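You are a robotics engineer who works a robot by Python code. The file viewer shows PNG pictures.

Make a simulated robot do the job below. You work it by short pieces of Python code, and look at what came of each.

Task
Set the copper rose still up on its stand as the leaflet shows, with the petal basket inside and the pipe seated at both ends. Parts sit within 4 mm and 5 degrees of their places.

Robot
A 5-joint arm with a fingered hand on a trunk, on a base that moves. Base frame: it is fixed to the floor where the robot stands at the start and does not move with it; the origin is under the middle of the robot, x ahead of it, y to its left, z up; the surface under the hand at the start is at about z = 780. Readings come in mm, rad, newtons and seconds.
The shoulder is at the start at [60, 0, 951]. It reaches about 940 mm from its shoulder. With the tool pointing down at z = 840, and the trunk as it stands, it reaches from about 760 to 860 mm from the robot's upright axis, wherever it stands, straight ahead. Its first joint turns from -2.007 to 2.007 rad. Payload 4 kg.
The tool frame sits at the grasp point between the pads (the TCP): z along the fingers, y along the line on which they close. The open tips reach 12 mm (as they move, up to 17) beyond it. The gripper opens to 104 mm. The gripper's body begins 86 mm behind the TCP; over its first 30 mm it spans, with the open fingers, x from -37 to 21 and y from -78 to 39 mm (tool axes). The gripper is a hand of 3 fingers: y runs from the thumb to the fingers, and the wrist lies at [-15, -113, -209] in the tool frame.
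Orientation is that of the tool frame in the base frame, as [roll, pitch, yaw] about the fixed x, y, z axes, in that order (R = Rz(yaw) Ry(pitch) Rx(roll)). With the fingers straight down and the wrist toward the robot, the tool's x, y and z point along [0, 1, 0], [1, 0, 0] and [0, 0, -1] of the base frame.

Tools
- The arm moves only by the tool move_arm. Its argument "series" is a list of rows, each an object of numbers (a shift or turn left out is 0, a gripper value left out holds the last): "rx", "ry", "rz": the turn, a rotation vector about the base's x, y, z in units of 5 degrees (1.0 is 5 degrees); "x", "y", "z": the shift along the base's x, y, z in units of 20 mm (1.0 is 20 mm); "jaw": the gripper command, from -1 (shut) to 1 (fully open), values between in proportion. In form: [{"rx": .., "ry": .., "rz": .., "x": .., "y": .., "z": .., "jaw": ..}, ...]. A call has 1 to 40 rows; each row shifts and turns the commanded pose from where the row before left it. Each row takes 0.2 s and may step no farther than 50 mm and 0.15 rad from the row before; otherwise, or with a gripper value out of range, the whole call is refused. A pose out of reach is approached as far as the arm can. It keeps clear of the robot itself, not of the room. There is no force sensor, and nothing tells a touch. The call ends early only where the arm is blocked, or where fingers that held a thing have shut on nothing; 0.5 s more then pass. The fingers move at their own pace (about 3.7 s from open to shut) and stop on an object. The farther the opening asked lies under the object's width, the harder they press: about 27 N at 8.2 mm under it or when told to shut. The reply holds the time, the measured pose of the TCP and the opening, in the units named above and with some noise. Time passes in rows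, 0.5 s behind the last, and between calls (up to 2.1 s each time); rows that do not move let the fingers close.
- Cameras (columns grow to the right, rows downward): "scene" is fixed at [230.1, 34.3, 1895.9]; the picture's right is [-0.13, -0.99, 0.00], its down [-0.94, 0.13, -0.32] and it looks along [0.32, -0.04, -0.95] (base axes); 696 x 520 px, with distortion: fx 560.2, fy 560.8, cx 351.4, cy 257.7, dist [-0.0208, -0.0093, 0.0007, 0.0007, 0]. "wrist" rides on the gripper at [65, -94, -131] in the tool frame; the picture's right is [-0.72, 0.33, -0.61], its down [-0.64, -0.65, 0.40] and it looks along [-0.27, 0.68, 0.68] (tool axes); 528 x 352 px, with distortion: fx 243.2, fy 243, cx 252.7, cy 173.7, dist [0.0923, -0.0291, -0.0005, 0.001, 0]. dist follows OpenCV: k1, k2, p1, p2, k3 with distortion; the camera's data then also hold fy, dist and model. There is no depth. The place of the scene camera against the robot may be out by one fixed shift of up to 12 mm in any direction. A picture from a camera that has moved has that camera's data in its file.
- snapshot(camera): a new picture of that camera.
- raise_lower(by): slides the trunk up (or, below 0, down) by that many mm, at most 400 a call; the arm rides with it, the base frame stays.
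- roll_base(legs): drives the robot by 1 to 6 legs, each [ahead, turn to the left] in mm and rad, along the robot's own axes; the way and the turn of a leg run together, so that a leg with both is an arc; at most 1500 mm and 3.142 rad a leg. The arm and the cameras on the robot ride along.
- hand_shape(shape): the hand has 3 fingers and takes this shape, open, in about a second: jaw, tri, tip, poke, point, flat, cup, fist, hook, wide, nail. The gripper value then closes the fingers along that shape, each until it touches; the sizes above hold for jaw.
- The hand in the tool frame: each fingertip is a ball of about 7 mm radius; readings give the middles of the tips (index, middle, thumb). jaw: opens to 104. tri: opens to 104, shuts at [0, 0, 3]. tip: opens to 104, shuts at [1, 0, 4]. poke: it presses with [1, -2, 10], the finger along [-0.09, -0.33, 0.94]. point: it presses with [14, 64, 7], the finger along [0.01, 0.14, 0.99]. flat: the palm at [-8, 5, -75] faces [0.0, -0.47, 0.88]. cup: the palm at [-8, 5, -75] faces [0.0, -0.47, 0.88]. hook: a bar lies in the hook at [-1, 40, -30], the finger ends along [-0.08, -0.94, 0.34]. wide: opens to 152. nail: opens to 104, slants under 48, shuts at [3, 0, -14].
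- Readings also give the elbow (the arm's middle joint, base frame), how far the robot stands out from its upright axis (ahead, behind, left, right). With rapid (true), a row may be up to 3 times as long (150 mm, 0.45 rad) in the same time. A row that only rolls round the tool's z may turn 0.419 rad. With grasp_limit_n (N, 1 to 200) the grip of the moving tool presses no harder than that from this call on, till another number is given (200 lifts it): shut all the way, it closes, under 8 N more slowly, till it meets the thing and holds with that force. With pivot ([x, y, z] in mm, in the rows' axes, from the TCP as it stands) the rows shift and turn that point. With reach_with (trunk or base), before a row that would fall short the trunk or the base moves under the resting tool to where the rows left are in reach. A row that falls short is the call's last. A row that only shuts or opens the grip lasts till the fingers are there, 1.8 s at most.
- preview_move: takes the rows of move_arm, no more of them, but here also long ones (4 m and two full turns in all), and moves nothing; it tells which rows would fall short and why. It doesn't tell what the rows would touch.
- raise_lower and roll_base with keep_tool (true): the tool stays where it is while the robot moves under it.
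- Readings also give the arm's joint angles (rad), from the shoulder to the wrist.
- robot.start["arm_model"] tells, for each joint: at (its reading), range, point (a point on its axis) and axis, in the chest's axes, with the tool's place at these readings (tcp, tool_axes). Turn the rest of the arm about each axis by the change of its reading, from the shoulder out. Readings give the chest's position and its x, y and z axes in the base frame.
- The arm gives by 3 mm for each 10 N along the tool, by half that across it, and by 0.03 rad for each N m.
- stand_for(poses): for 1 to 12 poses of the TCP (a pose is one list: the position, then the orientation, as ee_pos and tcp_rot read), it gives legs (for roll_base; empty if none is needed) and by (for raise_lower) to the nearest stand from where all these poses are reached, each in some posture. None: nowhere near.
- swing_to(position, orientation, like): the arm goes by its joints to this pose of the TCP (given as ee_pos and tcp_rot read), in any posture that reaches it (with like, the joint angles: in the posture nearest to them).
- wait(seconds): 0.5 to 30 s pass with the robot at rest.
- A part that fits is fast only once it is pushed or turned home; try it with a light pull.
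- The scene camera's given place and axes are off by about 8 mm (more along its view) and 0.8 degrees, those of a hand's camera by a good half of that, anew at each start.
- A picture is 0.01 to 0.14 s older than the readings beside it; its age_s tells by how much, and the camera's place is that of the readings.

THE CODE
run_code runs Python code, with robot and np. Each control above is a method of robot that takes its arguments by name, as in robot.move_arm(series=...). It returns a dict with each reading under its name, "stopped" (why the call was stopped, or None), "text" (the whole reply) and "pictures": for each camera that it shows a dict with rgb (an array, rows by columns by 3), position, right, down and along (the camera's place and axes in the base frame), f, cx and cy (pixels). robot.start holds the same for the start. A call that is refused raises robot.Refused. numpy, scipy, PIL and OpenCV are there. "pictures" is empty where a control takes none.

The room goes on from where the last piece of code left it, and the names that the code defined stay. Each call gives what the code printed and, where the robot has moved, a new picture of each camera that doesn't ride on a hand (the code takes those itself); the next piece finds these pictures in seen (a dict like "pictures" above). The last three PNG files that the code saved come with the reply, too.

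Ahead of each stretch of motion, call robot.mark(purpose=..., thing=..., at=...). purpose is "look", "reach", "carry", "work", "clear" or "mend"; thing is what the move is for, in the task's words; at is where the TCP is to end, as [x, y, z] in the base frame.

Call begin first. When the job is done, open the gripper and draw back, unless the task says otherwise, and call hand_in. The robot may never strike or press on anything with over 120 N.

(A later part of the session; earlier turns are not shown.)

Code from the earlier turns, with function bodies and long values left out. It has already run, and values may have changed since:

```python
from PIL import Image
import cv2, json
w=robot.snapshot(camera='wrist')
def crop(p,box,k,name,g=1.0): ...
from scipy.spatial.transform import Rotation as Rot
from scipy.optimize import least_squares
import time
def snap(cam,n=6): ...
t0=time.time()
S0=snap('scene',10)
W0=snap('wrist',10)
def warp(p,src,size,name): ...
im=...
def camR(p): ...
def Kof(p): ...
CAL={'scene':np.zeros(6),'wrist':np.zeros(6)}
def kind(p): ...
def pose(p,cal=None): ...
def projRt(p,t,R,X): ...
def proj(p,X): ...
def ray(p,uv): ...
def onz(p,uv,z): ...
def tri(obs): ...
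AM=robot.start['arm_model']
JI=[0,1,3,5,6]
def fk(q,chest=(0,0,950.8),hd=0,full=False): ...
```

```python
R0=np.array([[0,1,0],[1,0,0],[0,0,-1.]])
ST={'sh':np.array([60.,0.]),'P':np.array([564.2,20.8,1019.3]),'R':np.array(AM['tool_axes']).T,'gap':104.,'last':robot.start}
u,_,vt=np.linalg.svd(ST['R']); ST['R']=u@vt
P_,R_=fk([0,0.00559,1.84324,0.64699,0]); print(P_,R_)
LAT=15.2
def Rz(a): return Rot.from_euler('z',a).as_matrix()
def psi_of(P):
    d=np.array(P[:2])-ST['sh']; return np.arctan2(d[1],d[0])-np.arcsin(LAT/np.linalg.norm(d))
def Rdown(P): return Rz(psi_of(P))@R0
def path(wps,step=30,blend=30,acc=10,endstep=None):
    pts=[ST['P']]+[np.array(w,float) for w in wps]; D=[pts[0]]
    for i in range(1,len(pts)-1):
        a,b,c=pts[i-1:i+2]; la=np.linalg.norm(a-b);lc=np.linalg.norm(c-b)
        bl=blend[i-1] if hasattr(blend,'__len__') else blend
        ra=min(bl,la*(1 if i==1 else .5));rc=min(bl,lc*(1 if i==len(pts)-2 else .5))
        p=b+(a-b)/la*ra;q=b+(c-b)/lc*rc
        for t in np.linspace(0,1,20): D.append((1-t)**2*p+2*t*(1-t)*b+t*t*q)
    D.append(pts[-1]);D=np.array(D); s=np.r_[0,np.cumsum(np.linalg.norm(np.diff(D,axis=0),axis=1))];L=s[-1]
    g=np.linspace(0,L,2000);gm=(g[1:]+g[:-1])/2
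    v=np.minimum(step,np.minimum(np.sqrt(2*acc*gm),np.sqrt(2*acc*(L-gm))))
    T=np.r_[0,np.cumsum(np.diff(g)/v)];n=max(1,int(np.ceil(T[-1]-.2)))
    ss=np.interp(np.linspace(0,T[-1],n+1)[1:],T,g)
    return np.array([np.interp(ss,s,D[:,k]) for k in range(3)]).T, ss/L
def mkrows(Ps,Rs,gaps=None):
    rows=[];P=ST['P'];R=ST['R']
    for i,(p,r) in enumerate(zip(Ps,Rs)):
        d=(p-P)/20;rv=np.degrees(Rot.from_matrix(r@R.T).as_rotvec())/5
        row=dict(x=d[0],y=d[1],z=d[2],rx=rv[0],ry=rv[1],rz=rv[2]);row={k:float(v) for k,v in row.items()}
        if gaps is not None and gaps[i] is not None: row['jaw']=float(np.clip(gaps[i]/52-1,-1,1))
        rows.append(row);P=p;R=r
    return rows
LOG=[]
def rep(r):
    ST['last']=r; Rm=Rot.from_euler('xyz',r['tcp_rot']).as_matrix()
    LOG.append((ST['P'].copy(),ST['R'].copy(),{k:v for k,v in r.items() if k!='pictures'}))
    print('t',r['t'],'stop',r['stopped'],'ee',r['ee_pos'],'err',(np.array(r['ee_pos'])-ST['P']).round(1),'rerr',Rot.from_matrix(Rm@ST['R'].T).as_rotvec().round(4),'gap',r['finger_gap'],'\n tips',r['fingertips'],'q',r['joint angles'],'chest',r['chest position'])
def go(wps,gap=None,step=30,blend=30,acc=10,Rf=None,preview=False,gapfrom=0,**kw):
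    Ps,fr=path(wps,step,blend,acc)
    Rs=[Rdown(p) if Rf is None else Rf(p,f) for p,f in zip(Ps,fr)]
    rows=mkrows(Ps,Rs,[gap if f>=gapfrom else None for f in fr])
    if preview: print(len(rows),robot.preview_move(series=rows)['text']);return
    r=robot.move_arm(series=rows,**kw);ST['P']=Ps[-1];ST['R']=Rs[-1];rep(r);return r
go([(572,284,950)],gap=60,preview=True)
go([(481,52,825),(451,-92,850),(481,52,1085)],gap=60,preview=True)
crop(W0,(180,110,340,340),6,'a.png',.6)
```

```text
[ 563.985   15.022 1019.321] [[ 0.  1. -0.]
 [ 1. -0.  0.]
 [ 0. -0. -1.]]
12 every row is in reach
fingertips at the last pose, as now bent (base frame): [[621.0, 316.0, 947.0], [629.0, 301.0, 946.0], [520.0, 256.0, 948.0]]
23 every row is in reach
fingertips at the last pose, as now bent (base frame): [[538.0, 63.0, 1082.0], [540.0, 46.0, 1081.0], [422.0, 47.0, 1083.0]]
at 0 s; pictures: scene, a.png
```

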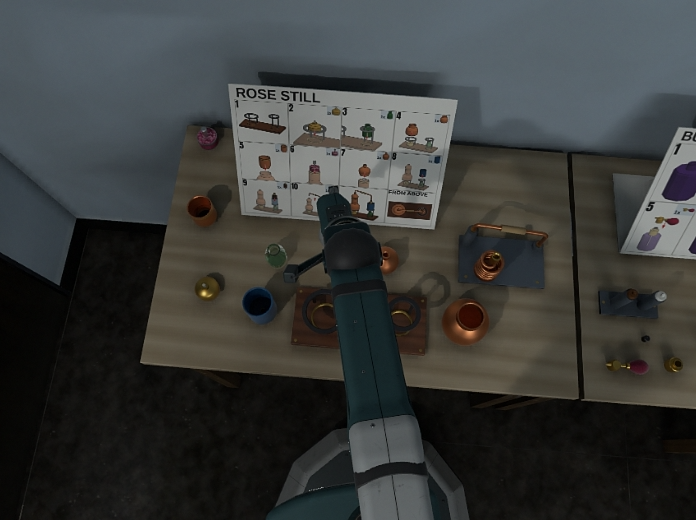

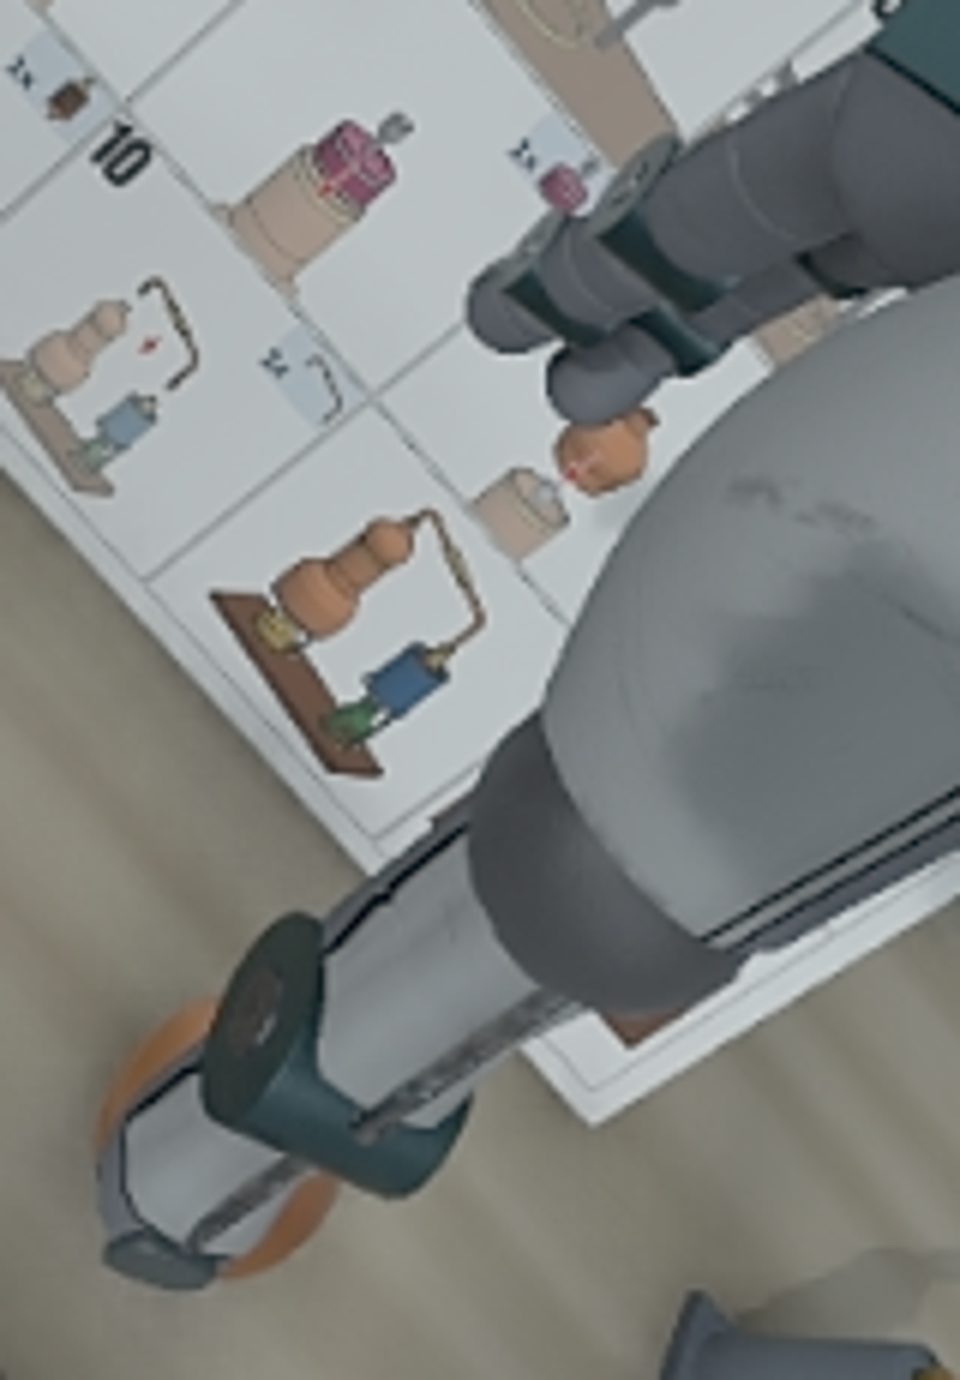

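```python
LAT=15.1
V={'S0':S0,'W0':W0}
W0['rd']=robot.start
def look(name,cam='wrist',n=8):
    p=snap(cam,n if cam=='wrist' else 4); p['rd']={k:v for k,v in ST['last'].items() if k!='pictures'}; p['P']=ST['P'].copy(); p['Rt']=ST['R'].copy(); V[name]=p; return p
robot.mark(purpose='reach',thing='burner',at=[571,283,822])
go([(570,240,990),(571,283,920)],gap=50,blend=80,step=35)
W1=look('W1');S1=look('S1','scene')
crop(W1,None,3,'w.png',.7)
crop(S1,(280,235,440,365),9,'a.png',.7)
```

```text
t 2.8 stop None ee [570.8, 282.0, 919.1] err [-0.2 -1.  -0.9] rerr [-0.001  0.     0.001] gap 49.6 
 tips [[5.8, 31.9, 3.6], [-11.4, 32.3, 3.7], [0.0, -33.2, 3.2]] q [-0.478, 0.312, 0.0, 1.749, 0.0, 0.435, -0.002] chest [0.0, 0.7, 950.8]
at 3 s; pictures: scene, w.png, a.png
```

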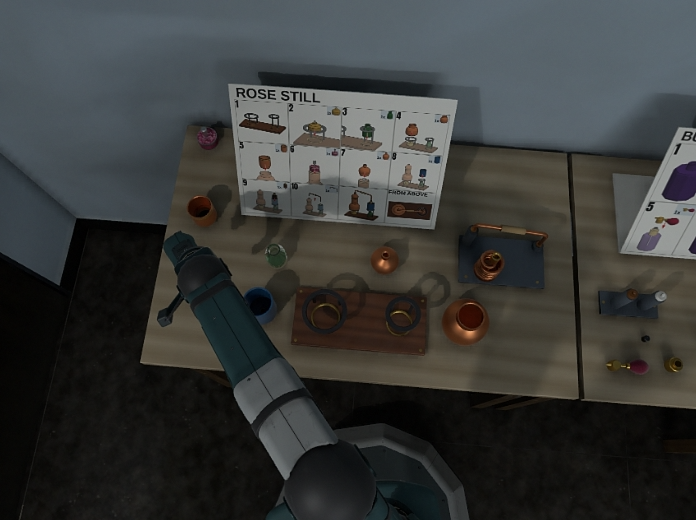

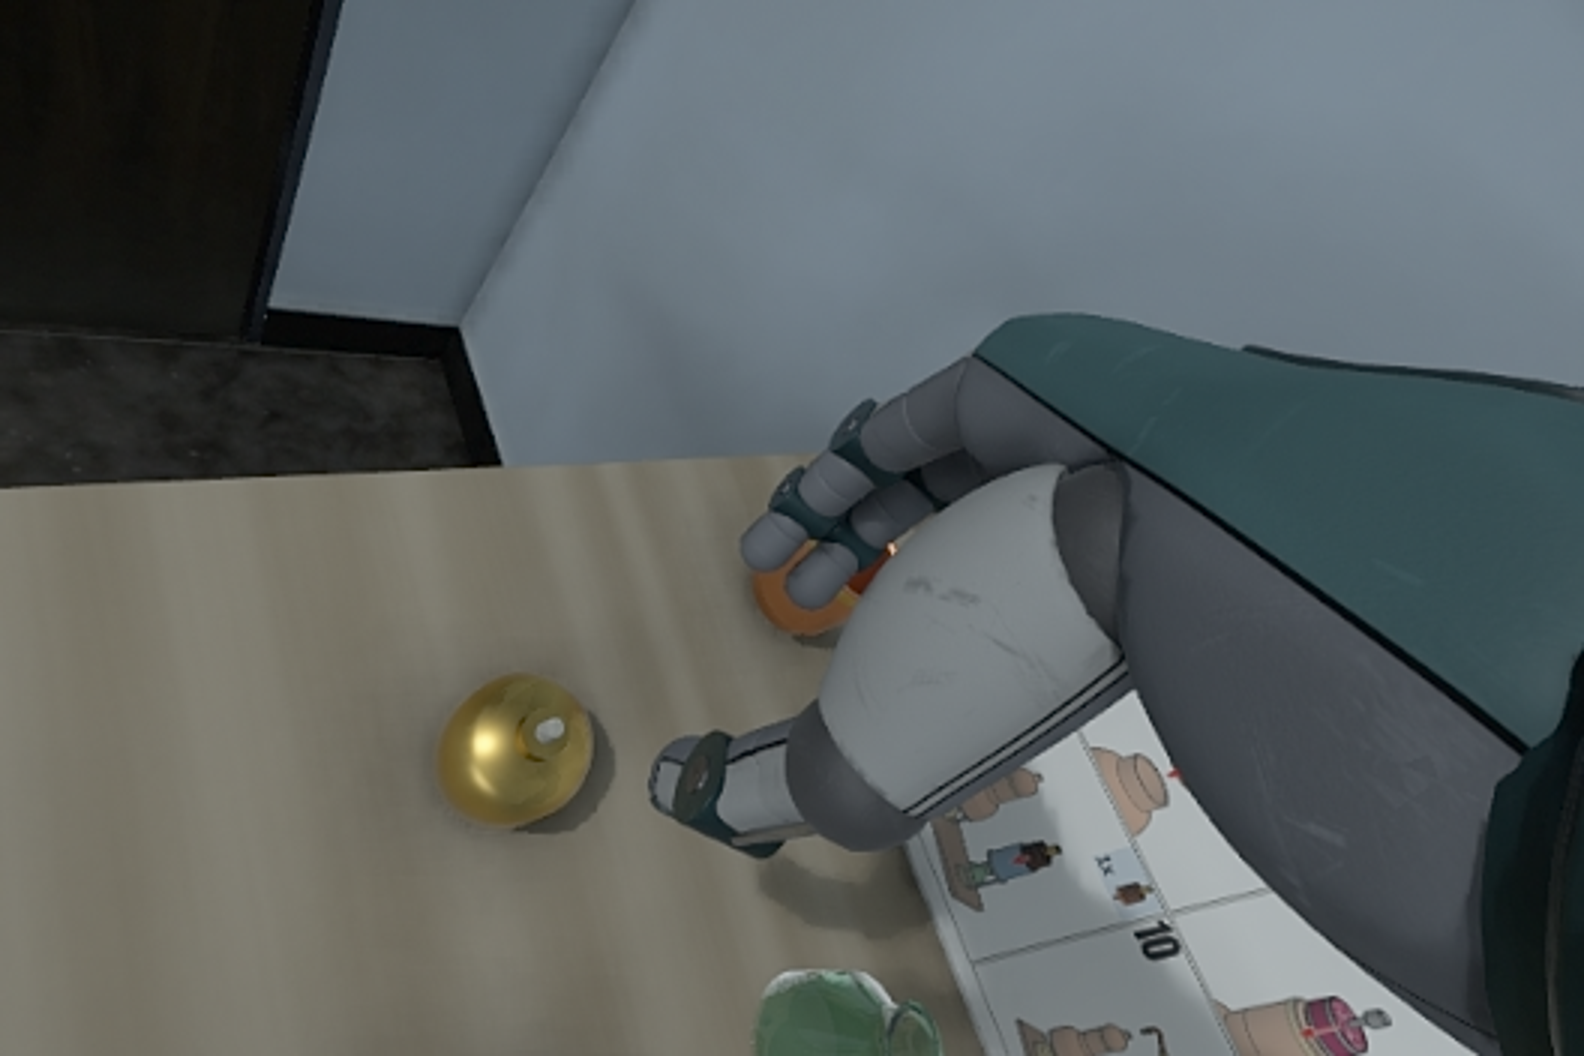

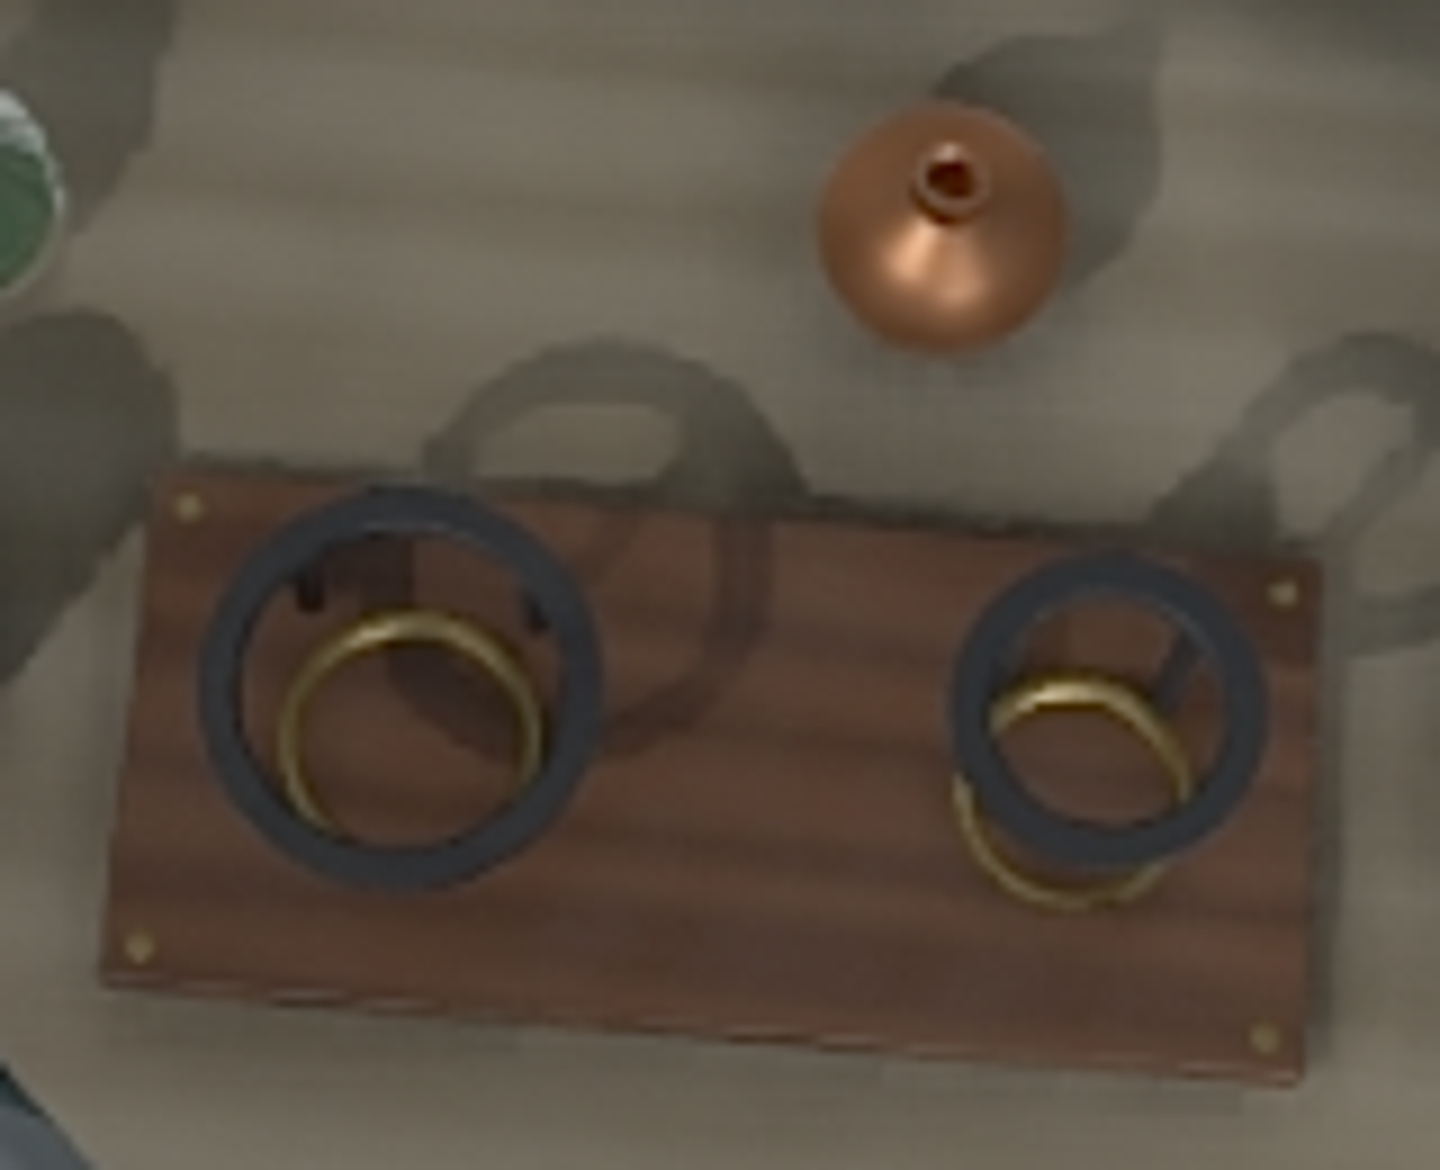

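```python
from PIL import ImageDraw
def tone(a,g=.7,gain=1.15): return np.clip(255*gain*(np.clip(a,0,255)/255.)**g,0,255).astype(np.uint8)
def zoom(p,box,k,name=None,curves=(),pts=(),tick=10,g=.7,gain=1.15):
    x0,y0,x1,y1=box; w=int((x1-x0)*k);h=int((y1-y0)*k)
    X,Y=np.meshgrid(x0+np.arange(w)/k,y0+np.arange(h)/k)
    im=Image.fromarray(tone(cv2.remap(p['rgb'].astype(np.float32),X.astype(np.float32),Y.astype(np.float32),cv2.INTER_CUBIC),g,gain));d=ImageDraw.Draw(im)
    for x in range(int(np.ceil(x0/tick)*tick),int(x1),tick): d.line([((x-x0)*k,0),((x-x0)*k,6)],fill='yellow');d.text(((x-x0)*k+2,6),str(x),fill='yellow')
    for y in range(int(np.ceil(y0/tick)*tick),int(y1),tick): d.line([(0,(y-y0)*k),(6,(y-y0)*k)],fill='yellow');d.text((8,(y-y0)*k-4),str(y),fill='yellow')
    for c in curves: d.line([tuple(q) for q in (np.array(c)-[x0,y0])*k],fill=(0,255,255))
    for q in pts:
        x,y=(np.array(q)-[x0,y0])*k; d.ellipse([x-1.5,y-1.5,x+1.5,y+1.5],fill='red')
    if name: im.save(name)
    return im
def circ(x,y,z,r,n=73):
    a=np.linspace(0,2*np.pi,n); return np.c_[x+r*np.cos(a),y+r*np.sin(a),np.full(n,z)]
def toolpose(p):
    # tool pose that goes with the camera's stated pose
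    R=camR(p)@RCT.T; return p['position']-R@TCT,R
for p in (W0,W1):
    Rm=Rot.from_euler('xyz',p['rd']['tcp_rot']).as_matrix(); print(Rm.T@(p['position']-p['rd']['ee_pos']),Rot.from_matrix(Rm.T@camR(p)).as_rotvec().round(4)*1000, fk(p['rd']['joint angles'])[0])
    print('  cmd',ST['R'].T@(p['position']-ST['P']),Rot.from_matrix(ST['R'].T@camR(p)).as_rotvec()*1000)
TCT=np.mean([Rot.from_euler('xyz',p['rd']['tcp_rot']).as_matrix().T@(p['position']-p['rd']['ee_pos']) for p in (W0,W1)],0)
RCT=Rot.from_matrix([Rot.from_euler('xyz',p['rd']['tcp_rot']).as_matrix().T@camR(p) for p in (W0,W1)]).mean().as_matrix()
def sph(p,C,r):
    t,R=pose(p); d=C-t;L=np.linalg.norm(d);d/=L;u=np.cross(d,[0,0,1.]);u/=np.linalg.norm(u);v=np.cross(d,u);a=np.linspace(0,2*np.pi,49)
    return proj(p,C-d*r*r/L+r*np.sqrt(1-(r/L)**2)*(np.outer(np.cos(a),u)+np.outer(np.sin(a),v)))
def tipcurves(p,r=7):
    P,R=toolpose(p); return [sph(p,P+R@np.array(t),r) for t in p['rd']['fingertips']]
zoom(W1,(135,140,310,300),8,'w.png',tipcurves(W1))
zoom(W0,(180,130,320,335),7,'a.png',tipcurves(W0))
print(tri([(S0,(203.7,284.5)),(W1,(184,241.5))]))
```

```text
[  64.98   -94.102 -133.221] [-678.3  837.7 2343. ] [ 563.728   20.377 1019.698]
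  cmd [-128.749 -179.975 -232.7  ] [-959.531  738.356 2764.223]
[  65.073  -93.847 -132.01 ] [-678.9  837.9 2343.9] [571.237 281.714 919.085]
  cmd [  64.29   -94.492 -131.1  ] [-679.032  836.954 2342.419]
(array([579.152, 289.293, 806.395]), [array([-0.3, -0.3]), array([-0.4,  0.7])])
at 3 s; pictures: w.png, a.png
```

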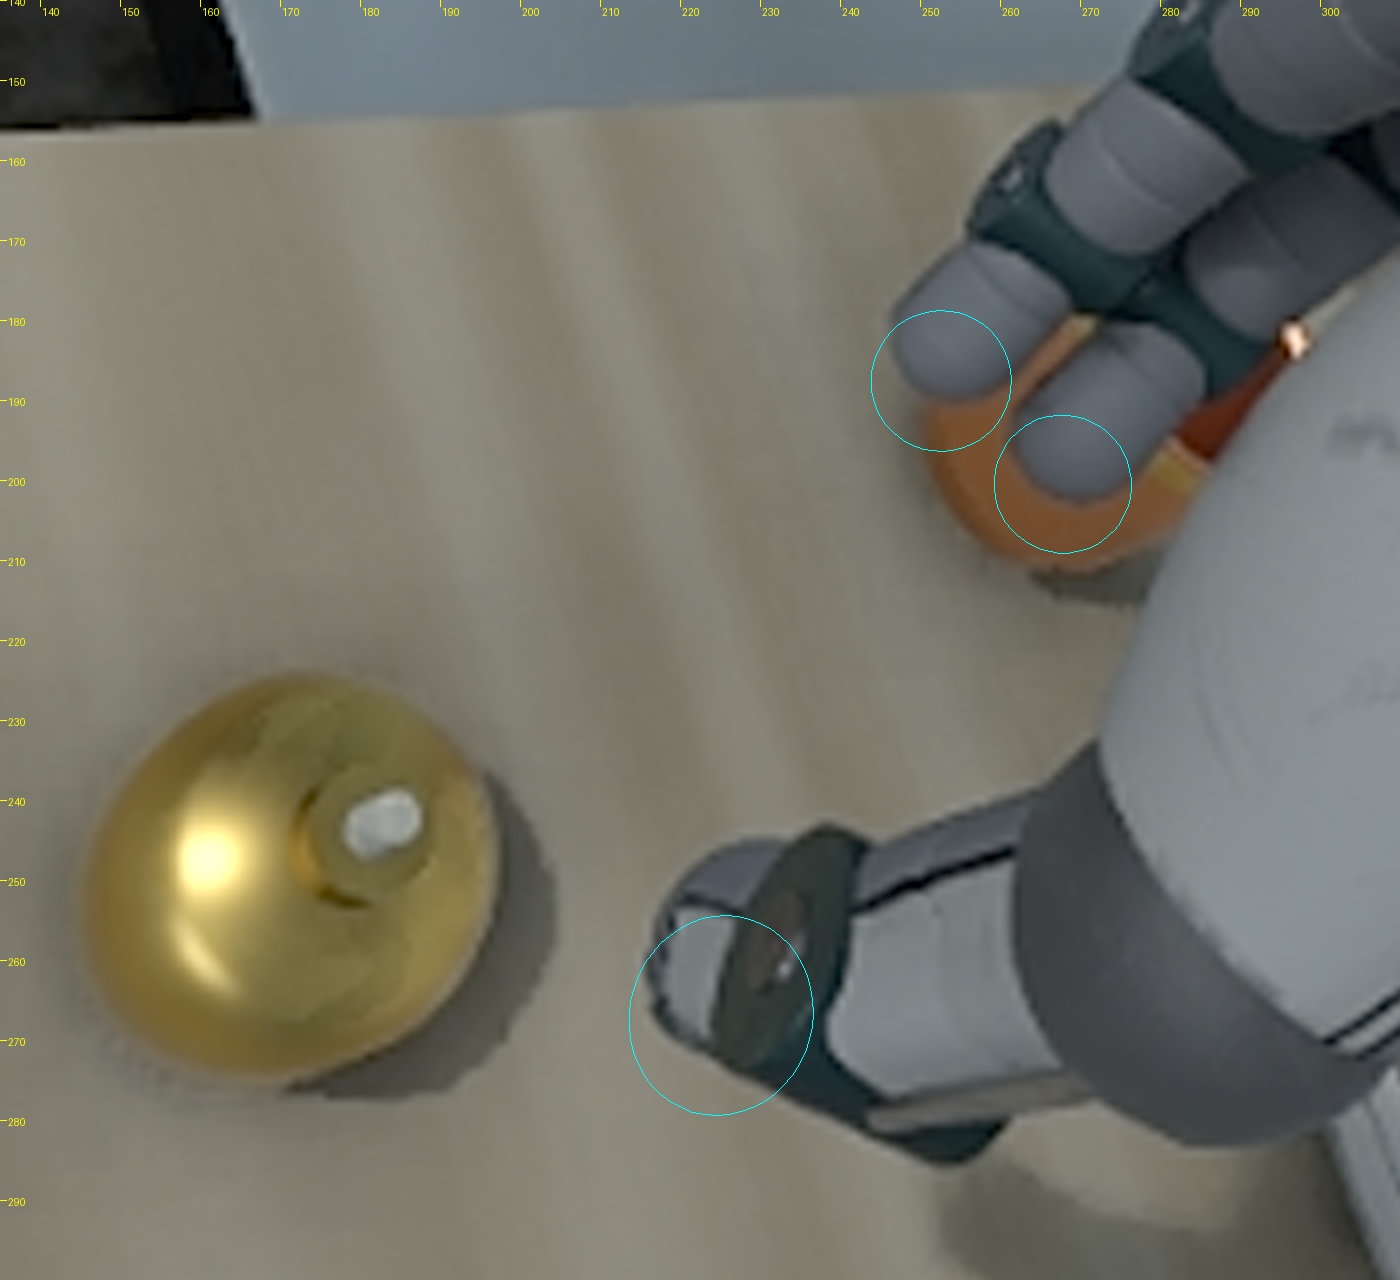

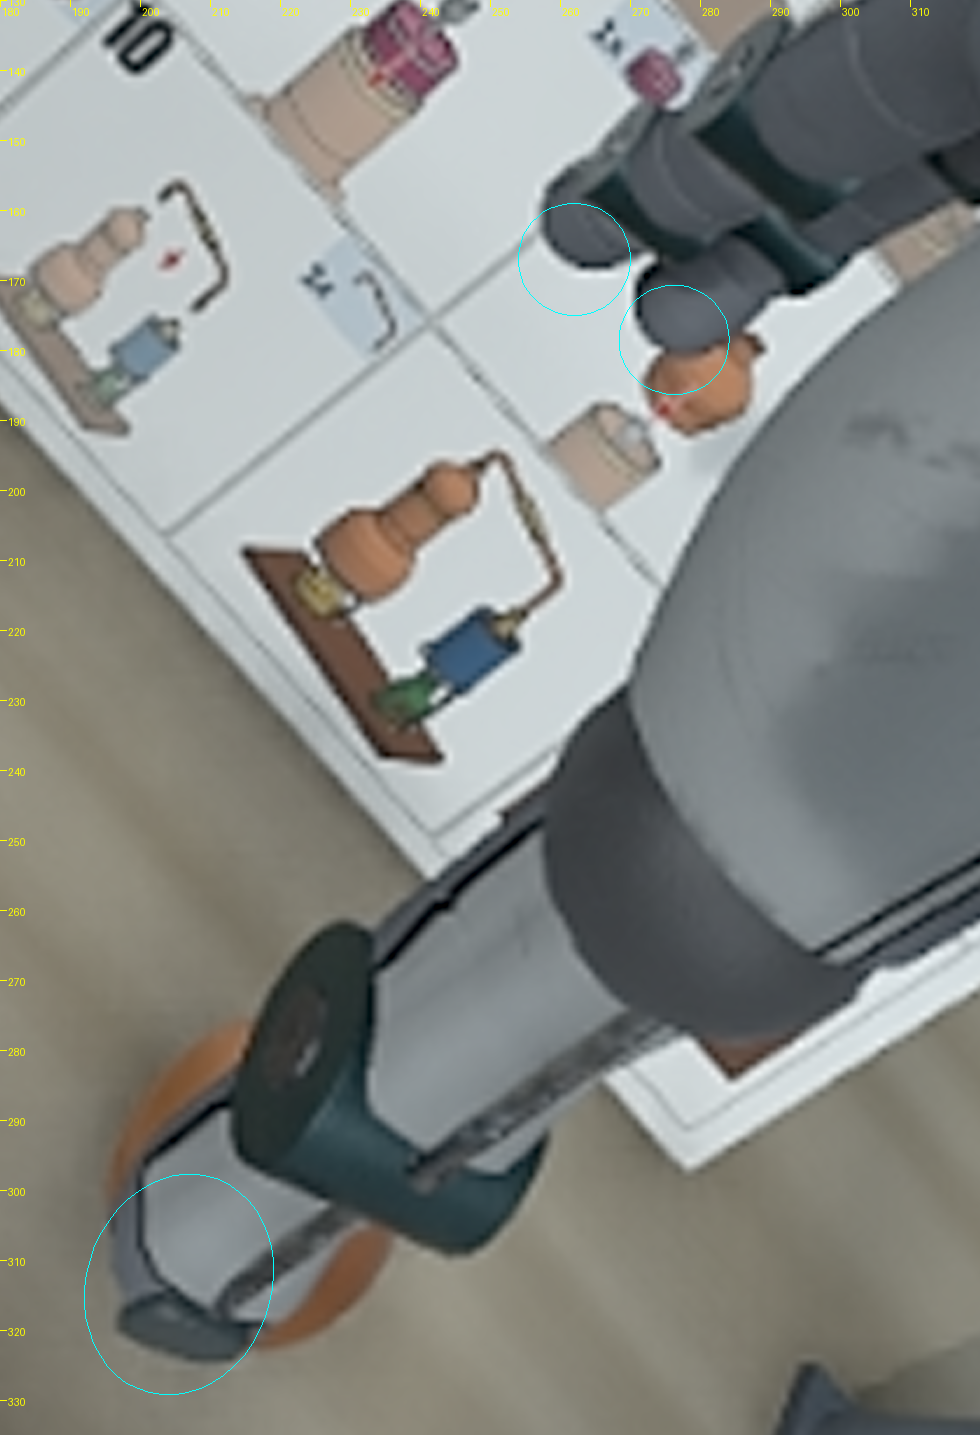

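```python
from scipy.ndimage import map_coordinates, gaussian_filter, gaussian_filter1d
TCT=np.array([65,-94,-132.])
def samp(p,uv,order=3):
    uv=np.asarray(uv); 
    if 'spl' not in p:
        from scipy.ndimage import spline_filter
        p['spl']=[spline_filter(p['rgb'][...,c]) for c in range(3)]
    return np.stack([map_coordinates(p['spl'][c],[uv[...,1],uv[...,0]],order=3,prefilter=False,mode='nearest') for c in range(3)],-1)
def edges(p,uv,nrm,w=2.5,thr=3):
    out=[];s=np.arange(-w,w+.01,.1)
    for q,n in zip(uv,nrm):
        if not(2<q[0]<p['rgb'].shape[1]-3 and 2<q[1]<p['rgb'].shape[0]-3): continue
        v=samp(p,q+np.outer(s,n)); g=np.linalg.norm(gaussian_filter1d(v,4,axis=0,order=1,mode='nearest'),axis=1)*10
        i=np.argmax(g)
        if 3<i<len(s)-4 and g[i]>thr: out.append(q+s[i]*n)
    return np.array(out).reshape(-1,2)
def ledge(p,a,b,n=10,w=2.5,thr=2):
    a=np.array(a,float);b=np.array(b,float);d=(b-a)/np.linalg.norm(b-a)
    return edges(p,np.linspace(a,b,n),[np.array([-d[1],d[0]])]*n,w,thr)
def aedge(p,c,r,a0,a1,n=10,w=2.5):
    a=np.radians(np.linspace(a0,a1,n));N=np.c_[np.cos(a),np.sin(a)];return edges(p,np.array(c)+r*N,N,w,1.5)
# leaflet plane from the scene picture
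def leafpts(x,uv):
    a,b=x[3],x[4];U=np.array([np.sin(a),-np.cos(a),0]);Vv=np.array([np.cos(a)*np.cos(b),np.sin(a)*np.cos(b),np.sin(b)])
    uv=np.asarray(uv,float);return x[:3]+uv[...,:1]*U+uv[...,1:]*Vv
cor=np.array([[241,214],[434.3,228.8],[457.3,99.7],[228,83.5]])
f=lambda y:(proj(S1,leafpts(np.r_[y[:2],785,y[2:4]],[[0,0],[y[4],0],[y[4],y[5]],[0,y[5]]]))-cor).ravel()
r=least_squares(f,[733,206,-.21,1,420,310]);print(r.x,r.fun)
LF=np.r_[r.x[:2],785,r.x[2:4]];print(leafpts(LF,[[0,r.x[5]],r.x[4:6]]))
def rect(p,k=2):
    U,Vv=np.meshgrid(np.arange(-15,435,1/k),np.arange(330,-15,-1/k));X=leafpts(LF,np.stack([U,Vv],-1));m=proj(p,X.reshape(-1,3)).reshape(*U.shape,2).astype(np.float32)
    return cv2.remap(p['rgb'].astype(np.float32),m[...,0],m[...,1],cv2.INTER_CUBIC),m
ims=[tone(rect(p)[0]) for p in (S1,W0,W1)]
Image.fromarray(np.vstack([np.hstack(ims[:2]),np.hstack([ims[2],ims[0]//2+ims[1]//2])])).save('a.png')
zoom(S0,(60,100,260,380),5,'b.png',g=.5)
```

```text
[732.56  205.752  -0.219   1.03  416.038 292.459] [ 0.143 -0.121  0.247  0.151 -0.219  0.004 -0.111 -0.031]
[[ 879.572  173.065 1035.701]
 [ 789.276 -233.056 1035.701]]
at 3 s; pictures: a.png, b.png
```

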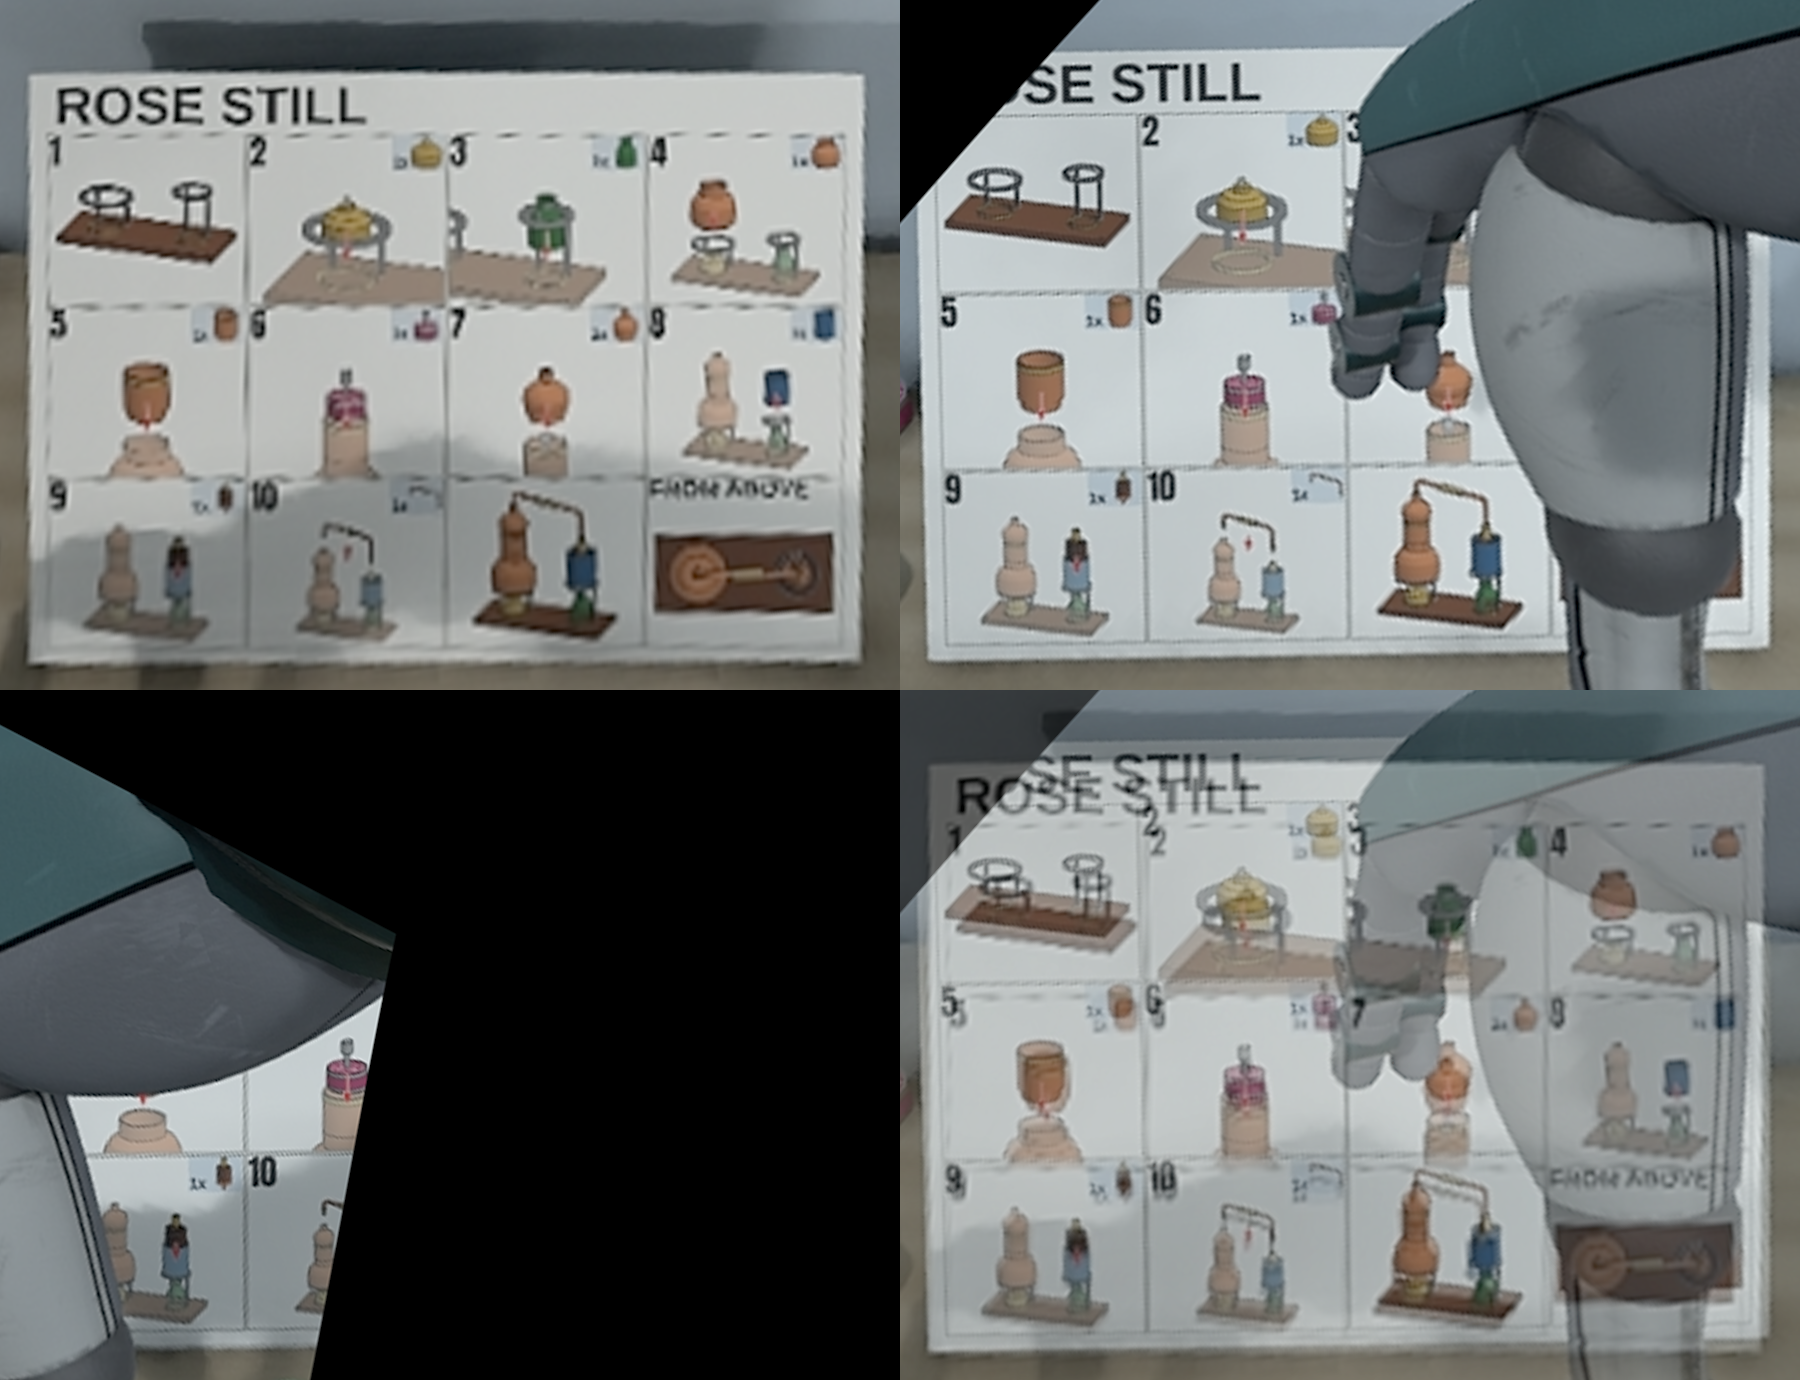

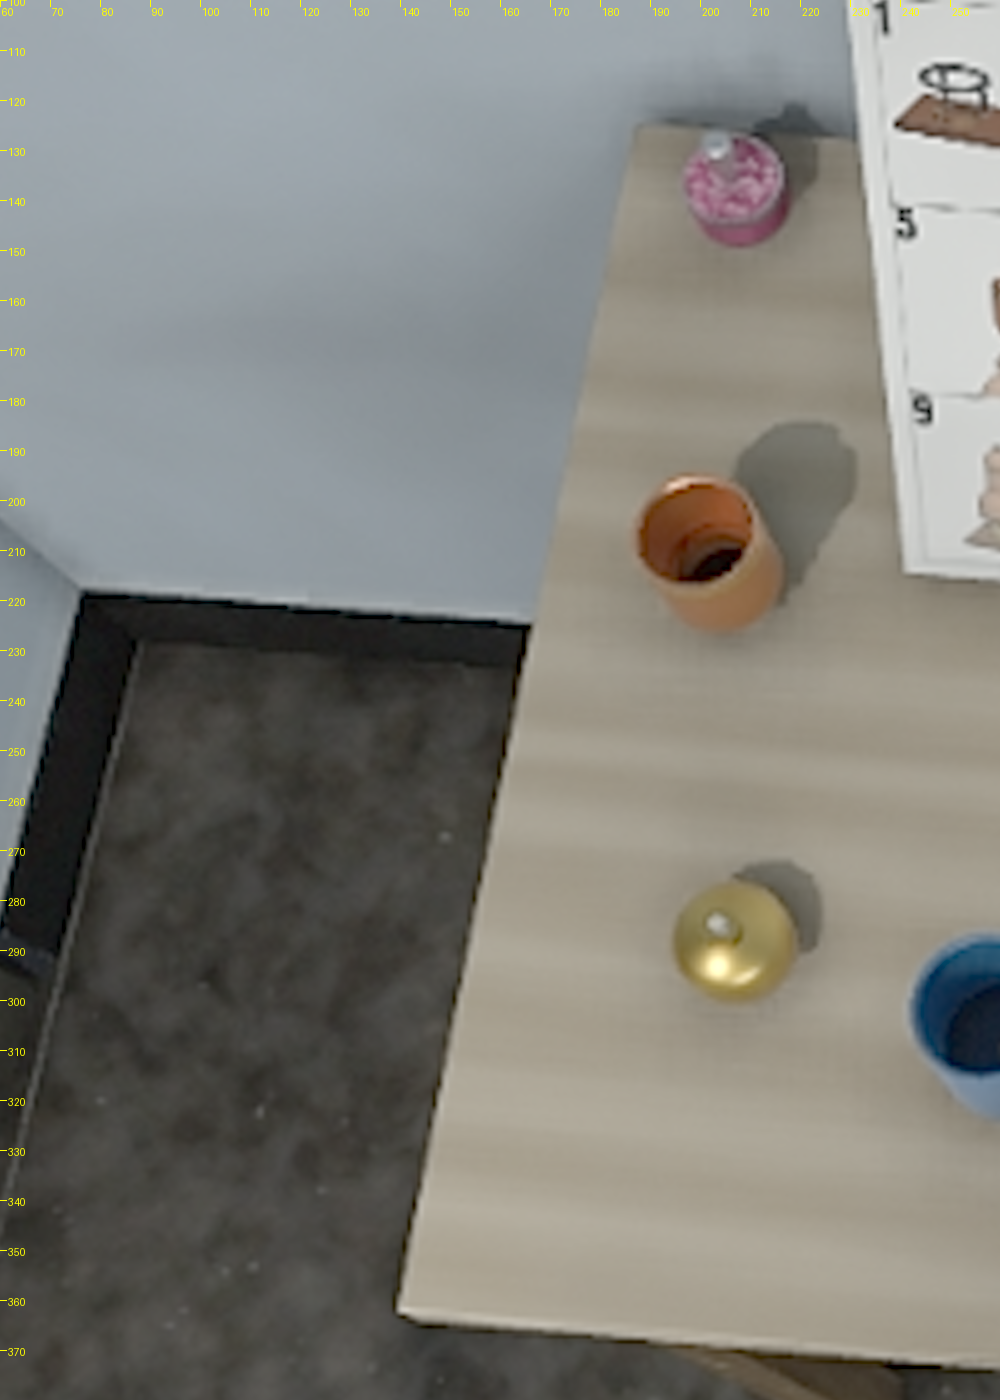

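```python
PAR={};PRI={};OBS={}
def par(n,v,sd=None):
    v=np.atleast_1d(np.array(v,float));PAR[n]=v.copy();PRI[n]=(v.copy(),np.broadcast_to(np.array(1e3 if sd is None else sd,float),v.shape).copy())
def cray(p,uv):
    n=cv2.undistortPointsIter(np.array(uv,float).reshape(-1,1,2),Kof(p),p['dist'],None,None,(3,50,1e-9)).reshape(-1,2);d=np.c_[n,np.ones(len(n))];return d/np.linalg.norm(d,axis=1)[:,None]
def rod(v): return cv2.Rodrigues(np.array(v,float))[0]
par('scene',np.zeros(6),[8,8,12,.012,.012,.012]);par('wrist',np.zeros(6),[3,3,5,.007,.007,.007])
def addview(n):
    p=V[n];p['R0']=camR(p);p['name']=n
    if kind(p)=='wrist' and 'a'+n not in PAR: par('a'+n,np.zeros(6),[.4,.4,.5,.001,.001,.001])
def vpose(Q,n):
    p=V[n];c=Q[kind(p)];R=p['R0'];t=p['position']+R@c[:3];R=R@rod(c[3:])
    if 'a'+n in Q: a=Q['a'+n];t=t+a[:3];R=rod(a[3:])@R
    return t,R
def o_line(key,n,uv,fn,sd=.3):
    c=cray(V[n],uv);F=V[n]['f']
    def r(Q,PS):
        t,R=PS(n);A,D=fn(Q);N=np.cross(A-t,D);N/=np.linalg.norm(N);return c@(R.T@N)*F/sd
    OBS[key,n]=r
def o_pt(key,n,uv,fn,sd=.3):
    c=cray(V[n],uv);F=V[n]['f']
    def r(Q,PS):
        t,R=PS(n);x=(np.atleast_2d(fn(Q))-t)@R;return ((x[:,:2]/x[:,2:]-c[:,:2]/c[:,2:])*F/sd).ravel()
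    OBS[key,n]=r
def circres(t,d,x,y,z,rr):
    X=t+d*((z-t[2])/d[:,2])[:,None];e=X[:,:2]-[x,y];e/=np.linalg.norm(e,axis=1)[:,None]
    A=np.c_[x+rr*e[:,0],y+rr*e[:,1],np.full(len(e),z)];N=np.cross(A-t,np.c_[-e[:,1],e[:,0],np.zeros(len(e))]);N/=np.linalg.norm(N,axis=1)[:,None];return (N*d).sum(1)
def o_circ(key,n,uv,fn,sd=.4):
    c=cray(V[n],uv);F=V[n]['f']
    def r(Q,PS):
        t,R=PS(n);return circres(t,c@R.T,*fn(Q))*F/sd
    OBS[key,n]=r
def o_tip(n,i,uv,sd=.5):
    c=cray(V[n],uv);T=np.array(V[n]['rd']['fingertips'][i]);k='t%s%d'%(n,i);par(k,np.zeros(3),.4)
    def r(Q,PS):
        w=Q['wrist'];t=TCT+RCT@w[:3];R=RCT@rod(w[3:]);x=(T+Q[k]+Q['tipoff']-t)@R;L=np.linalg.norm(x)
        return (np.arccos(c@x/L)-np.arcsin(Q['tipr'][i//2]/L))*243/sd
    OBS['tip%d'%i,n]=r
def o_leaf(n,suv,wuv,sd=.35):
    cs=cray(S1,suv);c=cray(V[n],wuv)
    def r(Q,PS):
        t,R=PS('S1');d=cs@R.T;x=Q['leaf'];B=leafpts(x,[[1,0],[0,1]])-x[:3];N=np.cross(*B);X=t+d*((x[:3]-t)@N/(d@N))[:,None]
        t,R=PS(n);y=(X-t)@R;return ((y[:,:2]/y[:,2:]-c[:,:2]/c[:,2:])*243/sd).ravel()
    OBS['leaf',n]=r
class Rec(dict):
    def __getitem__(s,k): s.used.add(k);return dict.__getitem__(s,k)
SD={}
def solve(it=6,show=(),quiet=False):
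    names=list(PAR);off={};o=0
    for k in names: off[k]=o;o+=len(PAR[k])
    for _ in range(it):
        H=np.zeros((o,o));g=np.zeros(o);rms={}
        for k in names:
            m,sd=PRI[k];i=np.arange(off[k],off[k]+len(m));H[i,i]+=1/sd**2;g[i]+=(PAR[k]-m)/sd**2
        for key,fn in OBS.items():
            Q=Rec(PAR);Q.used=set();ev=lambda:fn(Q,lambda n:vpose(Q,n));r0=ev();J=[];I=[]
            if len(r0)==0: continue
            for k in list(Q.used):
                for j in range(len(PAR[k])):
                    v=PAR[k].copy();v[j]+=1e-5;Q[k]=v;J.append((ev()-r0)/1e-5);I.append(off[k]+j);Q[k]=PAR[k]
            J=np.array(J).T;w=1/np.sqrt(1+(r0/1.5)**2) if _<it/2 else 1/(1+(r0/2)**2)
            H[np.ix_(I,I)]+=J.T@(J*w[:,None]);g[I]+=J.T@(w*r0);rms[key]=np.sqrt(np.mean(r0**2))
        C=np.linalg.inv(H);dx=-C@g
        for k in names: s=slice(off[k],off[k]+len(PAR[k]));PAR[k]=PAR[k]+dx[s];SD[k]=np.sqrt(np.diag(C))[s]
    CAL['scene']=PAR['scene'];CAL['wrist']=PAR['wrist']
    for n in V:
        if 'a'+n in PAR: V[n]['adj']=PAR['a'+n]
    if not quiet:
        print('poor:',{k:round(float(v),1) for k,v in rms.items() if v>1.3})
        for k in ('scene','wrist'): print(k,PAR[k]*[1,1,1,1e3,1e3,1e3],'+-',(SD[k]*[1,1,1,1e3,1e3,1e3]).round(1))
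    for k in show: print(k,PAR[k],'+-',SD[k].round(2))
for n in V: addview(n)
par('leaf',LF);par('leafsz',[416,292]);par('tab',[441,429,780,-.215,550],[1e3,1e3,8,1,1e3]);par('tipr',[6.7,7.5],.7);par('tipoff',np.zeros(3),.7)
o_pt('leafc','S1',cor,lambda Q:leafpts(Q['leaf'],np.array([[0,0],[1,0],[1,1],[0,1]])*Q['leafsz']),.5)
def leafmatch(n,cs,sr=30,h=28):
    A,ma=rect(S1);B,mb=rect(V[n]);hp=lambda a:(lambda l:(gaussian_filter(l,(1.5,1.5,0))-gaussian_filter(l,(8,8,0))).astype(np.float32))(np.log(np.clip(a,0,255)+30));A=hp(A);B=hp(B);su=[];wu=[]
    for x,y in cs:
        if min(x,y)-h-sr<0: continue
        m=cv2.matchTemplate(B[y-h-sr:y+h+sr+1,x-h-sr:x+h+sr+1],A[y-h:y+h+1,x-h:x+h+1],cv2.TM_CCOEFF_NORMED);j,i=np.unravel_index(m.argmax(),m.shape)
        if m.max()<.72 or not(0<i<m.shape[1]-1 and 0<j<m.shape[0]-1): continue
        sub=lambda a,b,c:.5*(a-c)/(a-2*b+c);xx=x+i-sr+sub(*m[j,i-1:i+2]);yy=y+j-sr+sub(*m[j-1:j+2,i])
        su.append(ma[y,x]);wu.append([map_coordinates(mb[...,c],[[yy],[xx]],order=1)[0] for c in range(2)])
    if su: o_leaf(n,su,wu)
    return len(su)
LC=[(160,105),(300,105),(105,215),(190,215),(258,152),(345,235),(425,155),(145,390),(145,455),(215,325),(60,325),(258,325),(345,400),(60,497),(265,497),(215,495),(118,580),(180,570),(345,590),(345,535),(515,560),(583,570),(545,215),(620,155),(715,215),(785,260),(820,155),(545,400),(620,325),(720,400),(778,410),(820,325),(700,570),(800,570),(730,495),(460,152),(460,325)]
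print([leafmatch(n,LC) for n in ('W0','W1')])
ea=lambda Q:np.array([np.cos(Q['tab'][3]),np.sin(Q['tab'][3]),0]);eb=lambda Q:np.array([np.sin(Q['tab'][3]),-np.cos(Q['tab'][3]),0]);ez=np.array([0,0,1.])
par('room',onz(S0,(76,218),90));print(PAR['room'])
LN={'tl':lambda Q:(Q['tab'][:3],ea(Q)),'tf':lambda Q:(Q['tab'][:3],eb(Q)),'tb':lambda Q:(Q['tab'][:3]+Q['tab'][4]*ea(Q),eb(Q)),'skb':lambda Q:(Q['room'],eb(Q)),'skl':lambda Q:(Q['room'],ea(Q)),'rc':lambda Q:(Q['room'],ez)}
EP={}
for k,n,a,b in [('tl','S0',(140.5,357),(165,231)),('tf','S0',(270,374),(570,398.5)),('tb','S0',(460,145),(565,152)),('skb','S0',(80,218.3),(162,224.5)),('skl','S0',(75,223),(61,282)),('rc','S0',(70,213),(5,157)),
  ('tl','W1',(5,162.5),(160,155.3)),('skb','W1',(93,103),(149,108.3)),('tl','W0',(4,29),(38,27))]:
    if (k,n)==('skb','W1'): k='skl'
    e=ledge(V[n],a,b);EP.setdefault(n,[]).extend(e);o_line(k,n,e,LN[k],.4)
for k,n,a,b in [('tl2','W1',(175,154.8),(265,151.3)),('skb','W1',(154.5,113),(165.5,151)),('rc','W1',(157,102),(207,8)),('tl2','W0',(70,25),(140,21.3))]:
    e=ledge(V[n],a,b,thr=1);EP.setdefault(n,[]).extend(e);o_line(k,n,e,LN[k.strip('2')],.5)
for n,i,c,rr,a0,a1 in [('W1',0,(254.7,181.5),8.3,50,210),('W1',1,(269.8,194.5),8.2,50,210),('W0',0,(264.8,160.8),7.5,70,190),('W0',1,(278.3,172.5),7.4,60,200)]:
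    e=aedge(V[n],c,rr,a0,a1,8,2);EP[n].extend(e);o_tip(n,i,e)
par('wick',[572,284,820]);o_pt('wick','S0',(203.1,284.2),lambda Q:Q['wick']);o_pt('wick','W1',(184.6,241.7),lambda Q:Q['wick'])
par('scr',[542,96,794]);o_pt('scr','S0',(300.4,290.9),lambda Q:Q['scr']);o_pt('scr','W0',(76,255.4),lambda Q:Q['scr'])
solve(show=['leaf','leafsz','tab','room','wick','scr','tipr','tipoff'])
LF=PAR['leaf'];print([leafmatch(n,LC,8) for n in ('W0','W1')])
solve(show=['leaf','leafsz','tab','room','wick','scr','tipr','tipoff','aW0','aW1'])
zoom(W1,(0,0,528,352),3,'w.png',tipcurves(W1,6.7),EP['W1'],50);zoom(S0,(0,50,696,450),2.4,'a.png',(),EP['S0'],50);zoom(W0,(0,0,300,352),4,'b.png',tipcurves(W0,6.7),EP['W0'],20)
```

```text
[23, 4]
[1110.639  890.737   90.   ]
poor: {('tb', 'S0'): 1.4}
scene [ -4.351   1.75  -15.996  -0.524   6.547  -7.148] +- [2.7 2.9 3.6 2.4 2.3 3.2]
wrist [-0.449  4.307  0.344 -1.08  -5.275  6.267] +- [0.8 0.9 2.5 3.4 2.2 2.3]
leaf [728.326 205.54  786.306  -0.208   1.049] +- [3.11 1.28 3.05 0.   0.  ]
leafsz [419.201 298.225] +- [2.38 1.91]
tab [433.684 432.437 777.587  -0.209 552.1  ] +- [2.36 1.55 3.19 0.   2.95]
room [1108.042  892.845   78.079] +- [11.    9.39 17.6 ]
wick [569.237 287.097 820.723] +- [2.74 0.87 3.77]
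scr [538.617  95.078 791.596] +- [3.1  1.08 9.91]
tipr [7.003 7.5  ] +- [0.21 0.7 ]
tipoff [ 0.157  0.116 -0.085] +- [0.68 0.68 0.69]
[23, 4]
poor: {('tb', 'S0'): 1.4}
scene [ -4.045   1.85  -15.808  -0.394   6.239  -7.337] +- [2.8 3.  3.6 2.4 2.3 3.2]
wrist [-0.396  4.381  0.431 -0.721 -5.489  6.299] +- [0.8 0.9 2.5 3.4 2.2 2.3]
leaf [728.499 205.616 786.167  -0.209   1.049] +- [3.11 1.28 3.05 0.   0.  ]
leafsz [419.187 298.257] +- [2.38 1.91]
tab [433.633 432.357 777.762  -0.209 551.92 ] +- [2.36 1.55 3.19 0.   2.95]
room [1107.907  893.073   78.4  ] +- [11.05  9.45 17.71]
wick [569.246 287.109 820.828] +- [2.74 0.87 3.77]
scr [538.659  95.105 791.598] +- [3.1  1.08 9.89]
tipr [7.  7.5] +- [0.21 0.7 ]
tipoff [ 0.153  0.118 -0.085] +- [0.68 0.68 0.69]
aW0 [ 0.031  0.04  -0.088  0.     0.     0.   ] +- [0.39 0.39 0.46 0.   0.   0.  ]
aW1 [-0.022 -0.051  0.073  0.    -0.    -0.   ] +- [0.39 0.39 0.46 0.   0.   0.  ]
at 3 s; pictures: w.png, a.png, b.png
```

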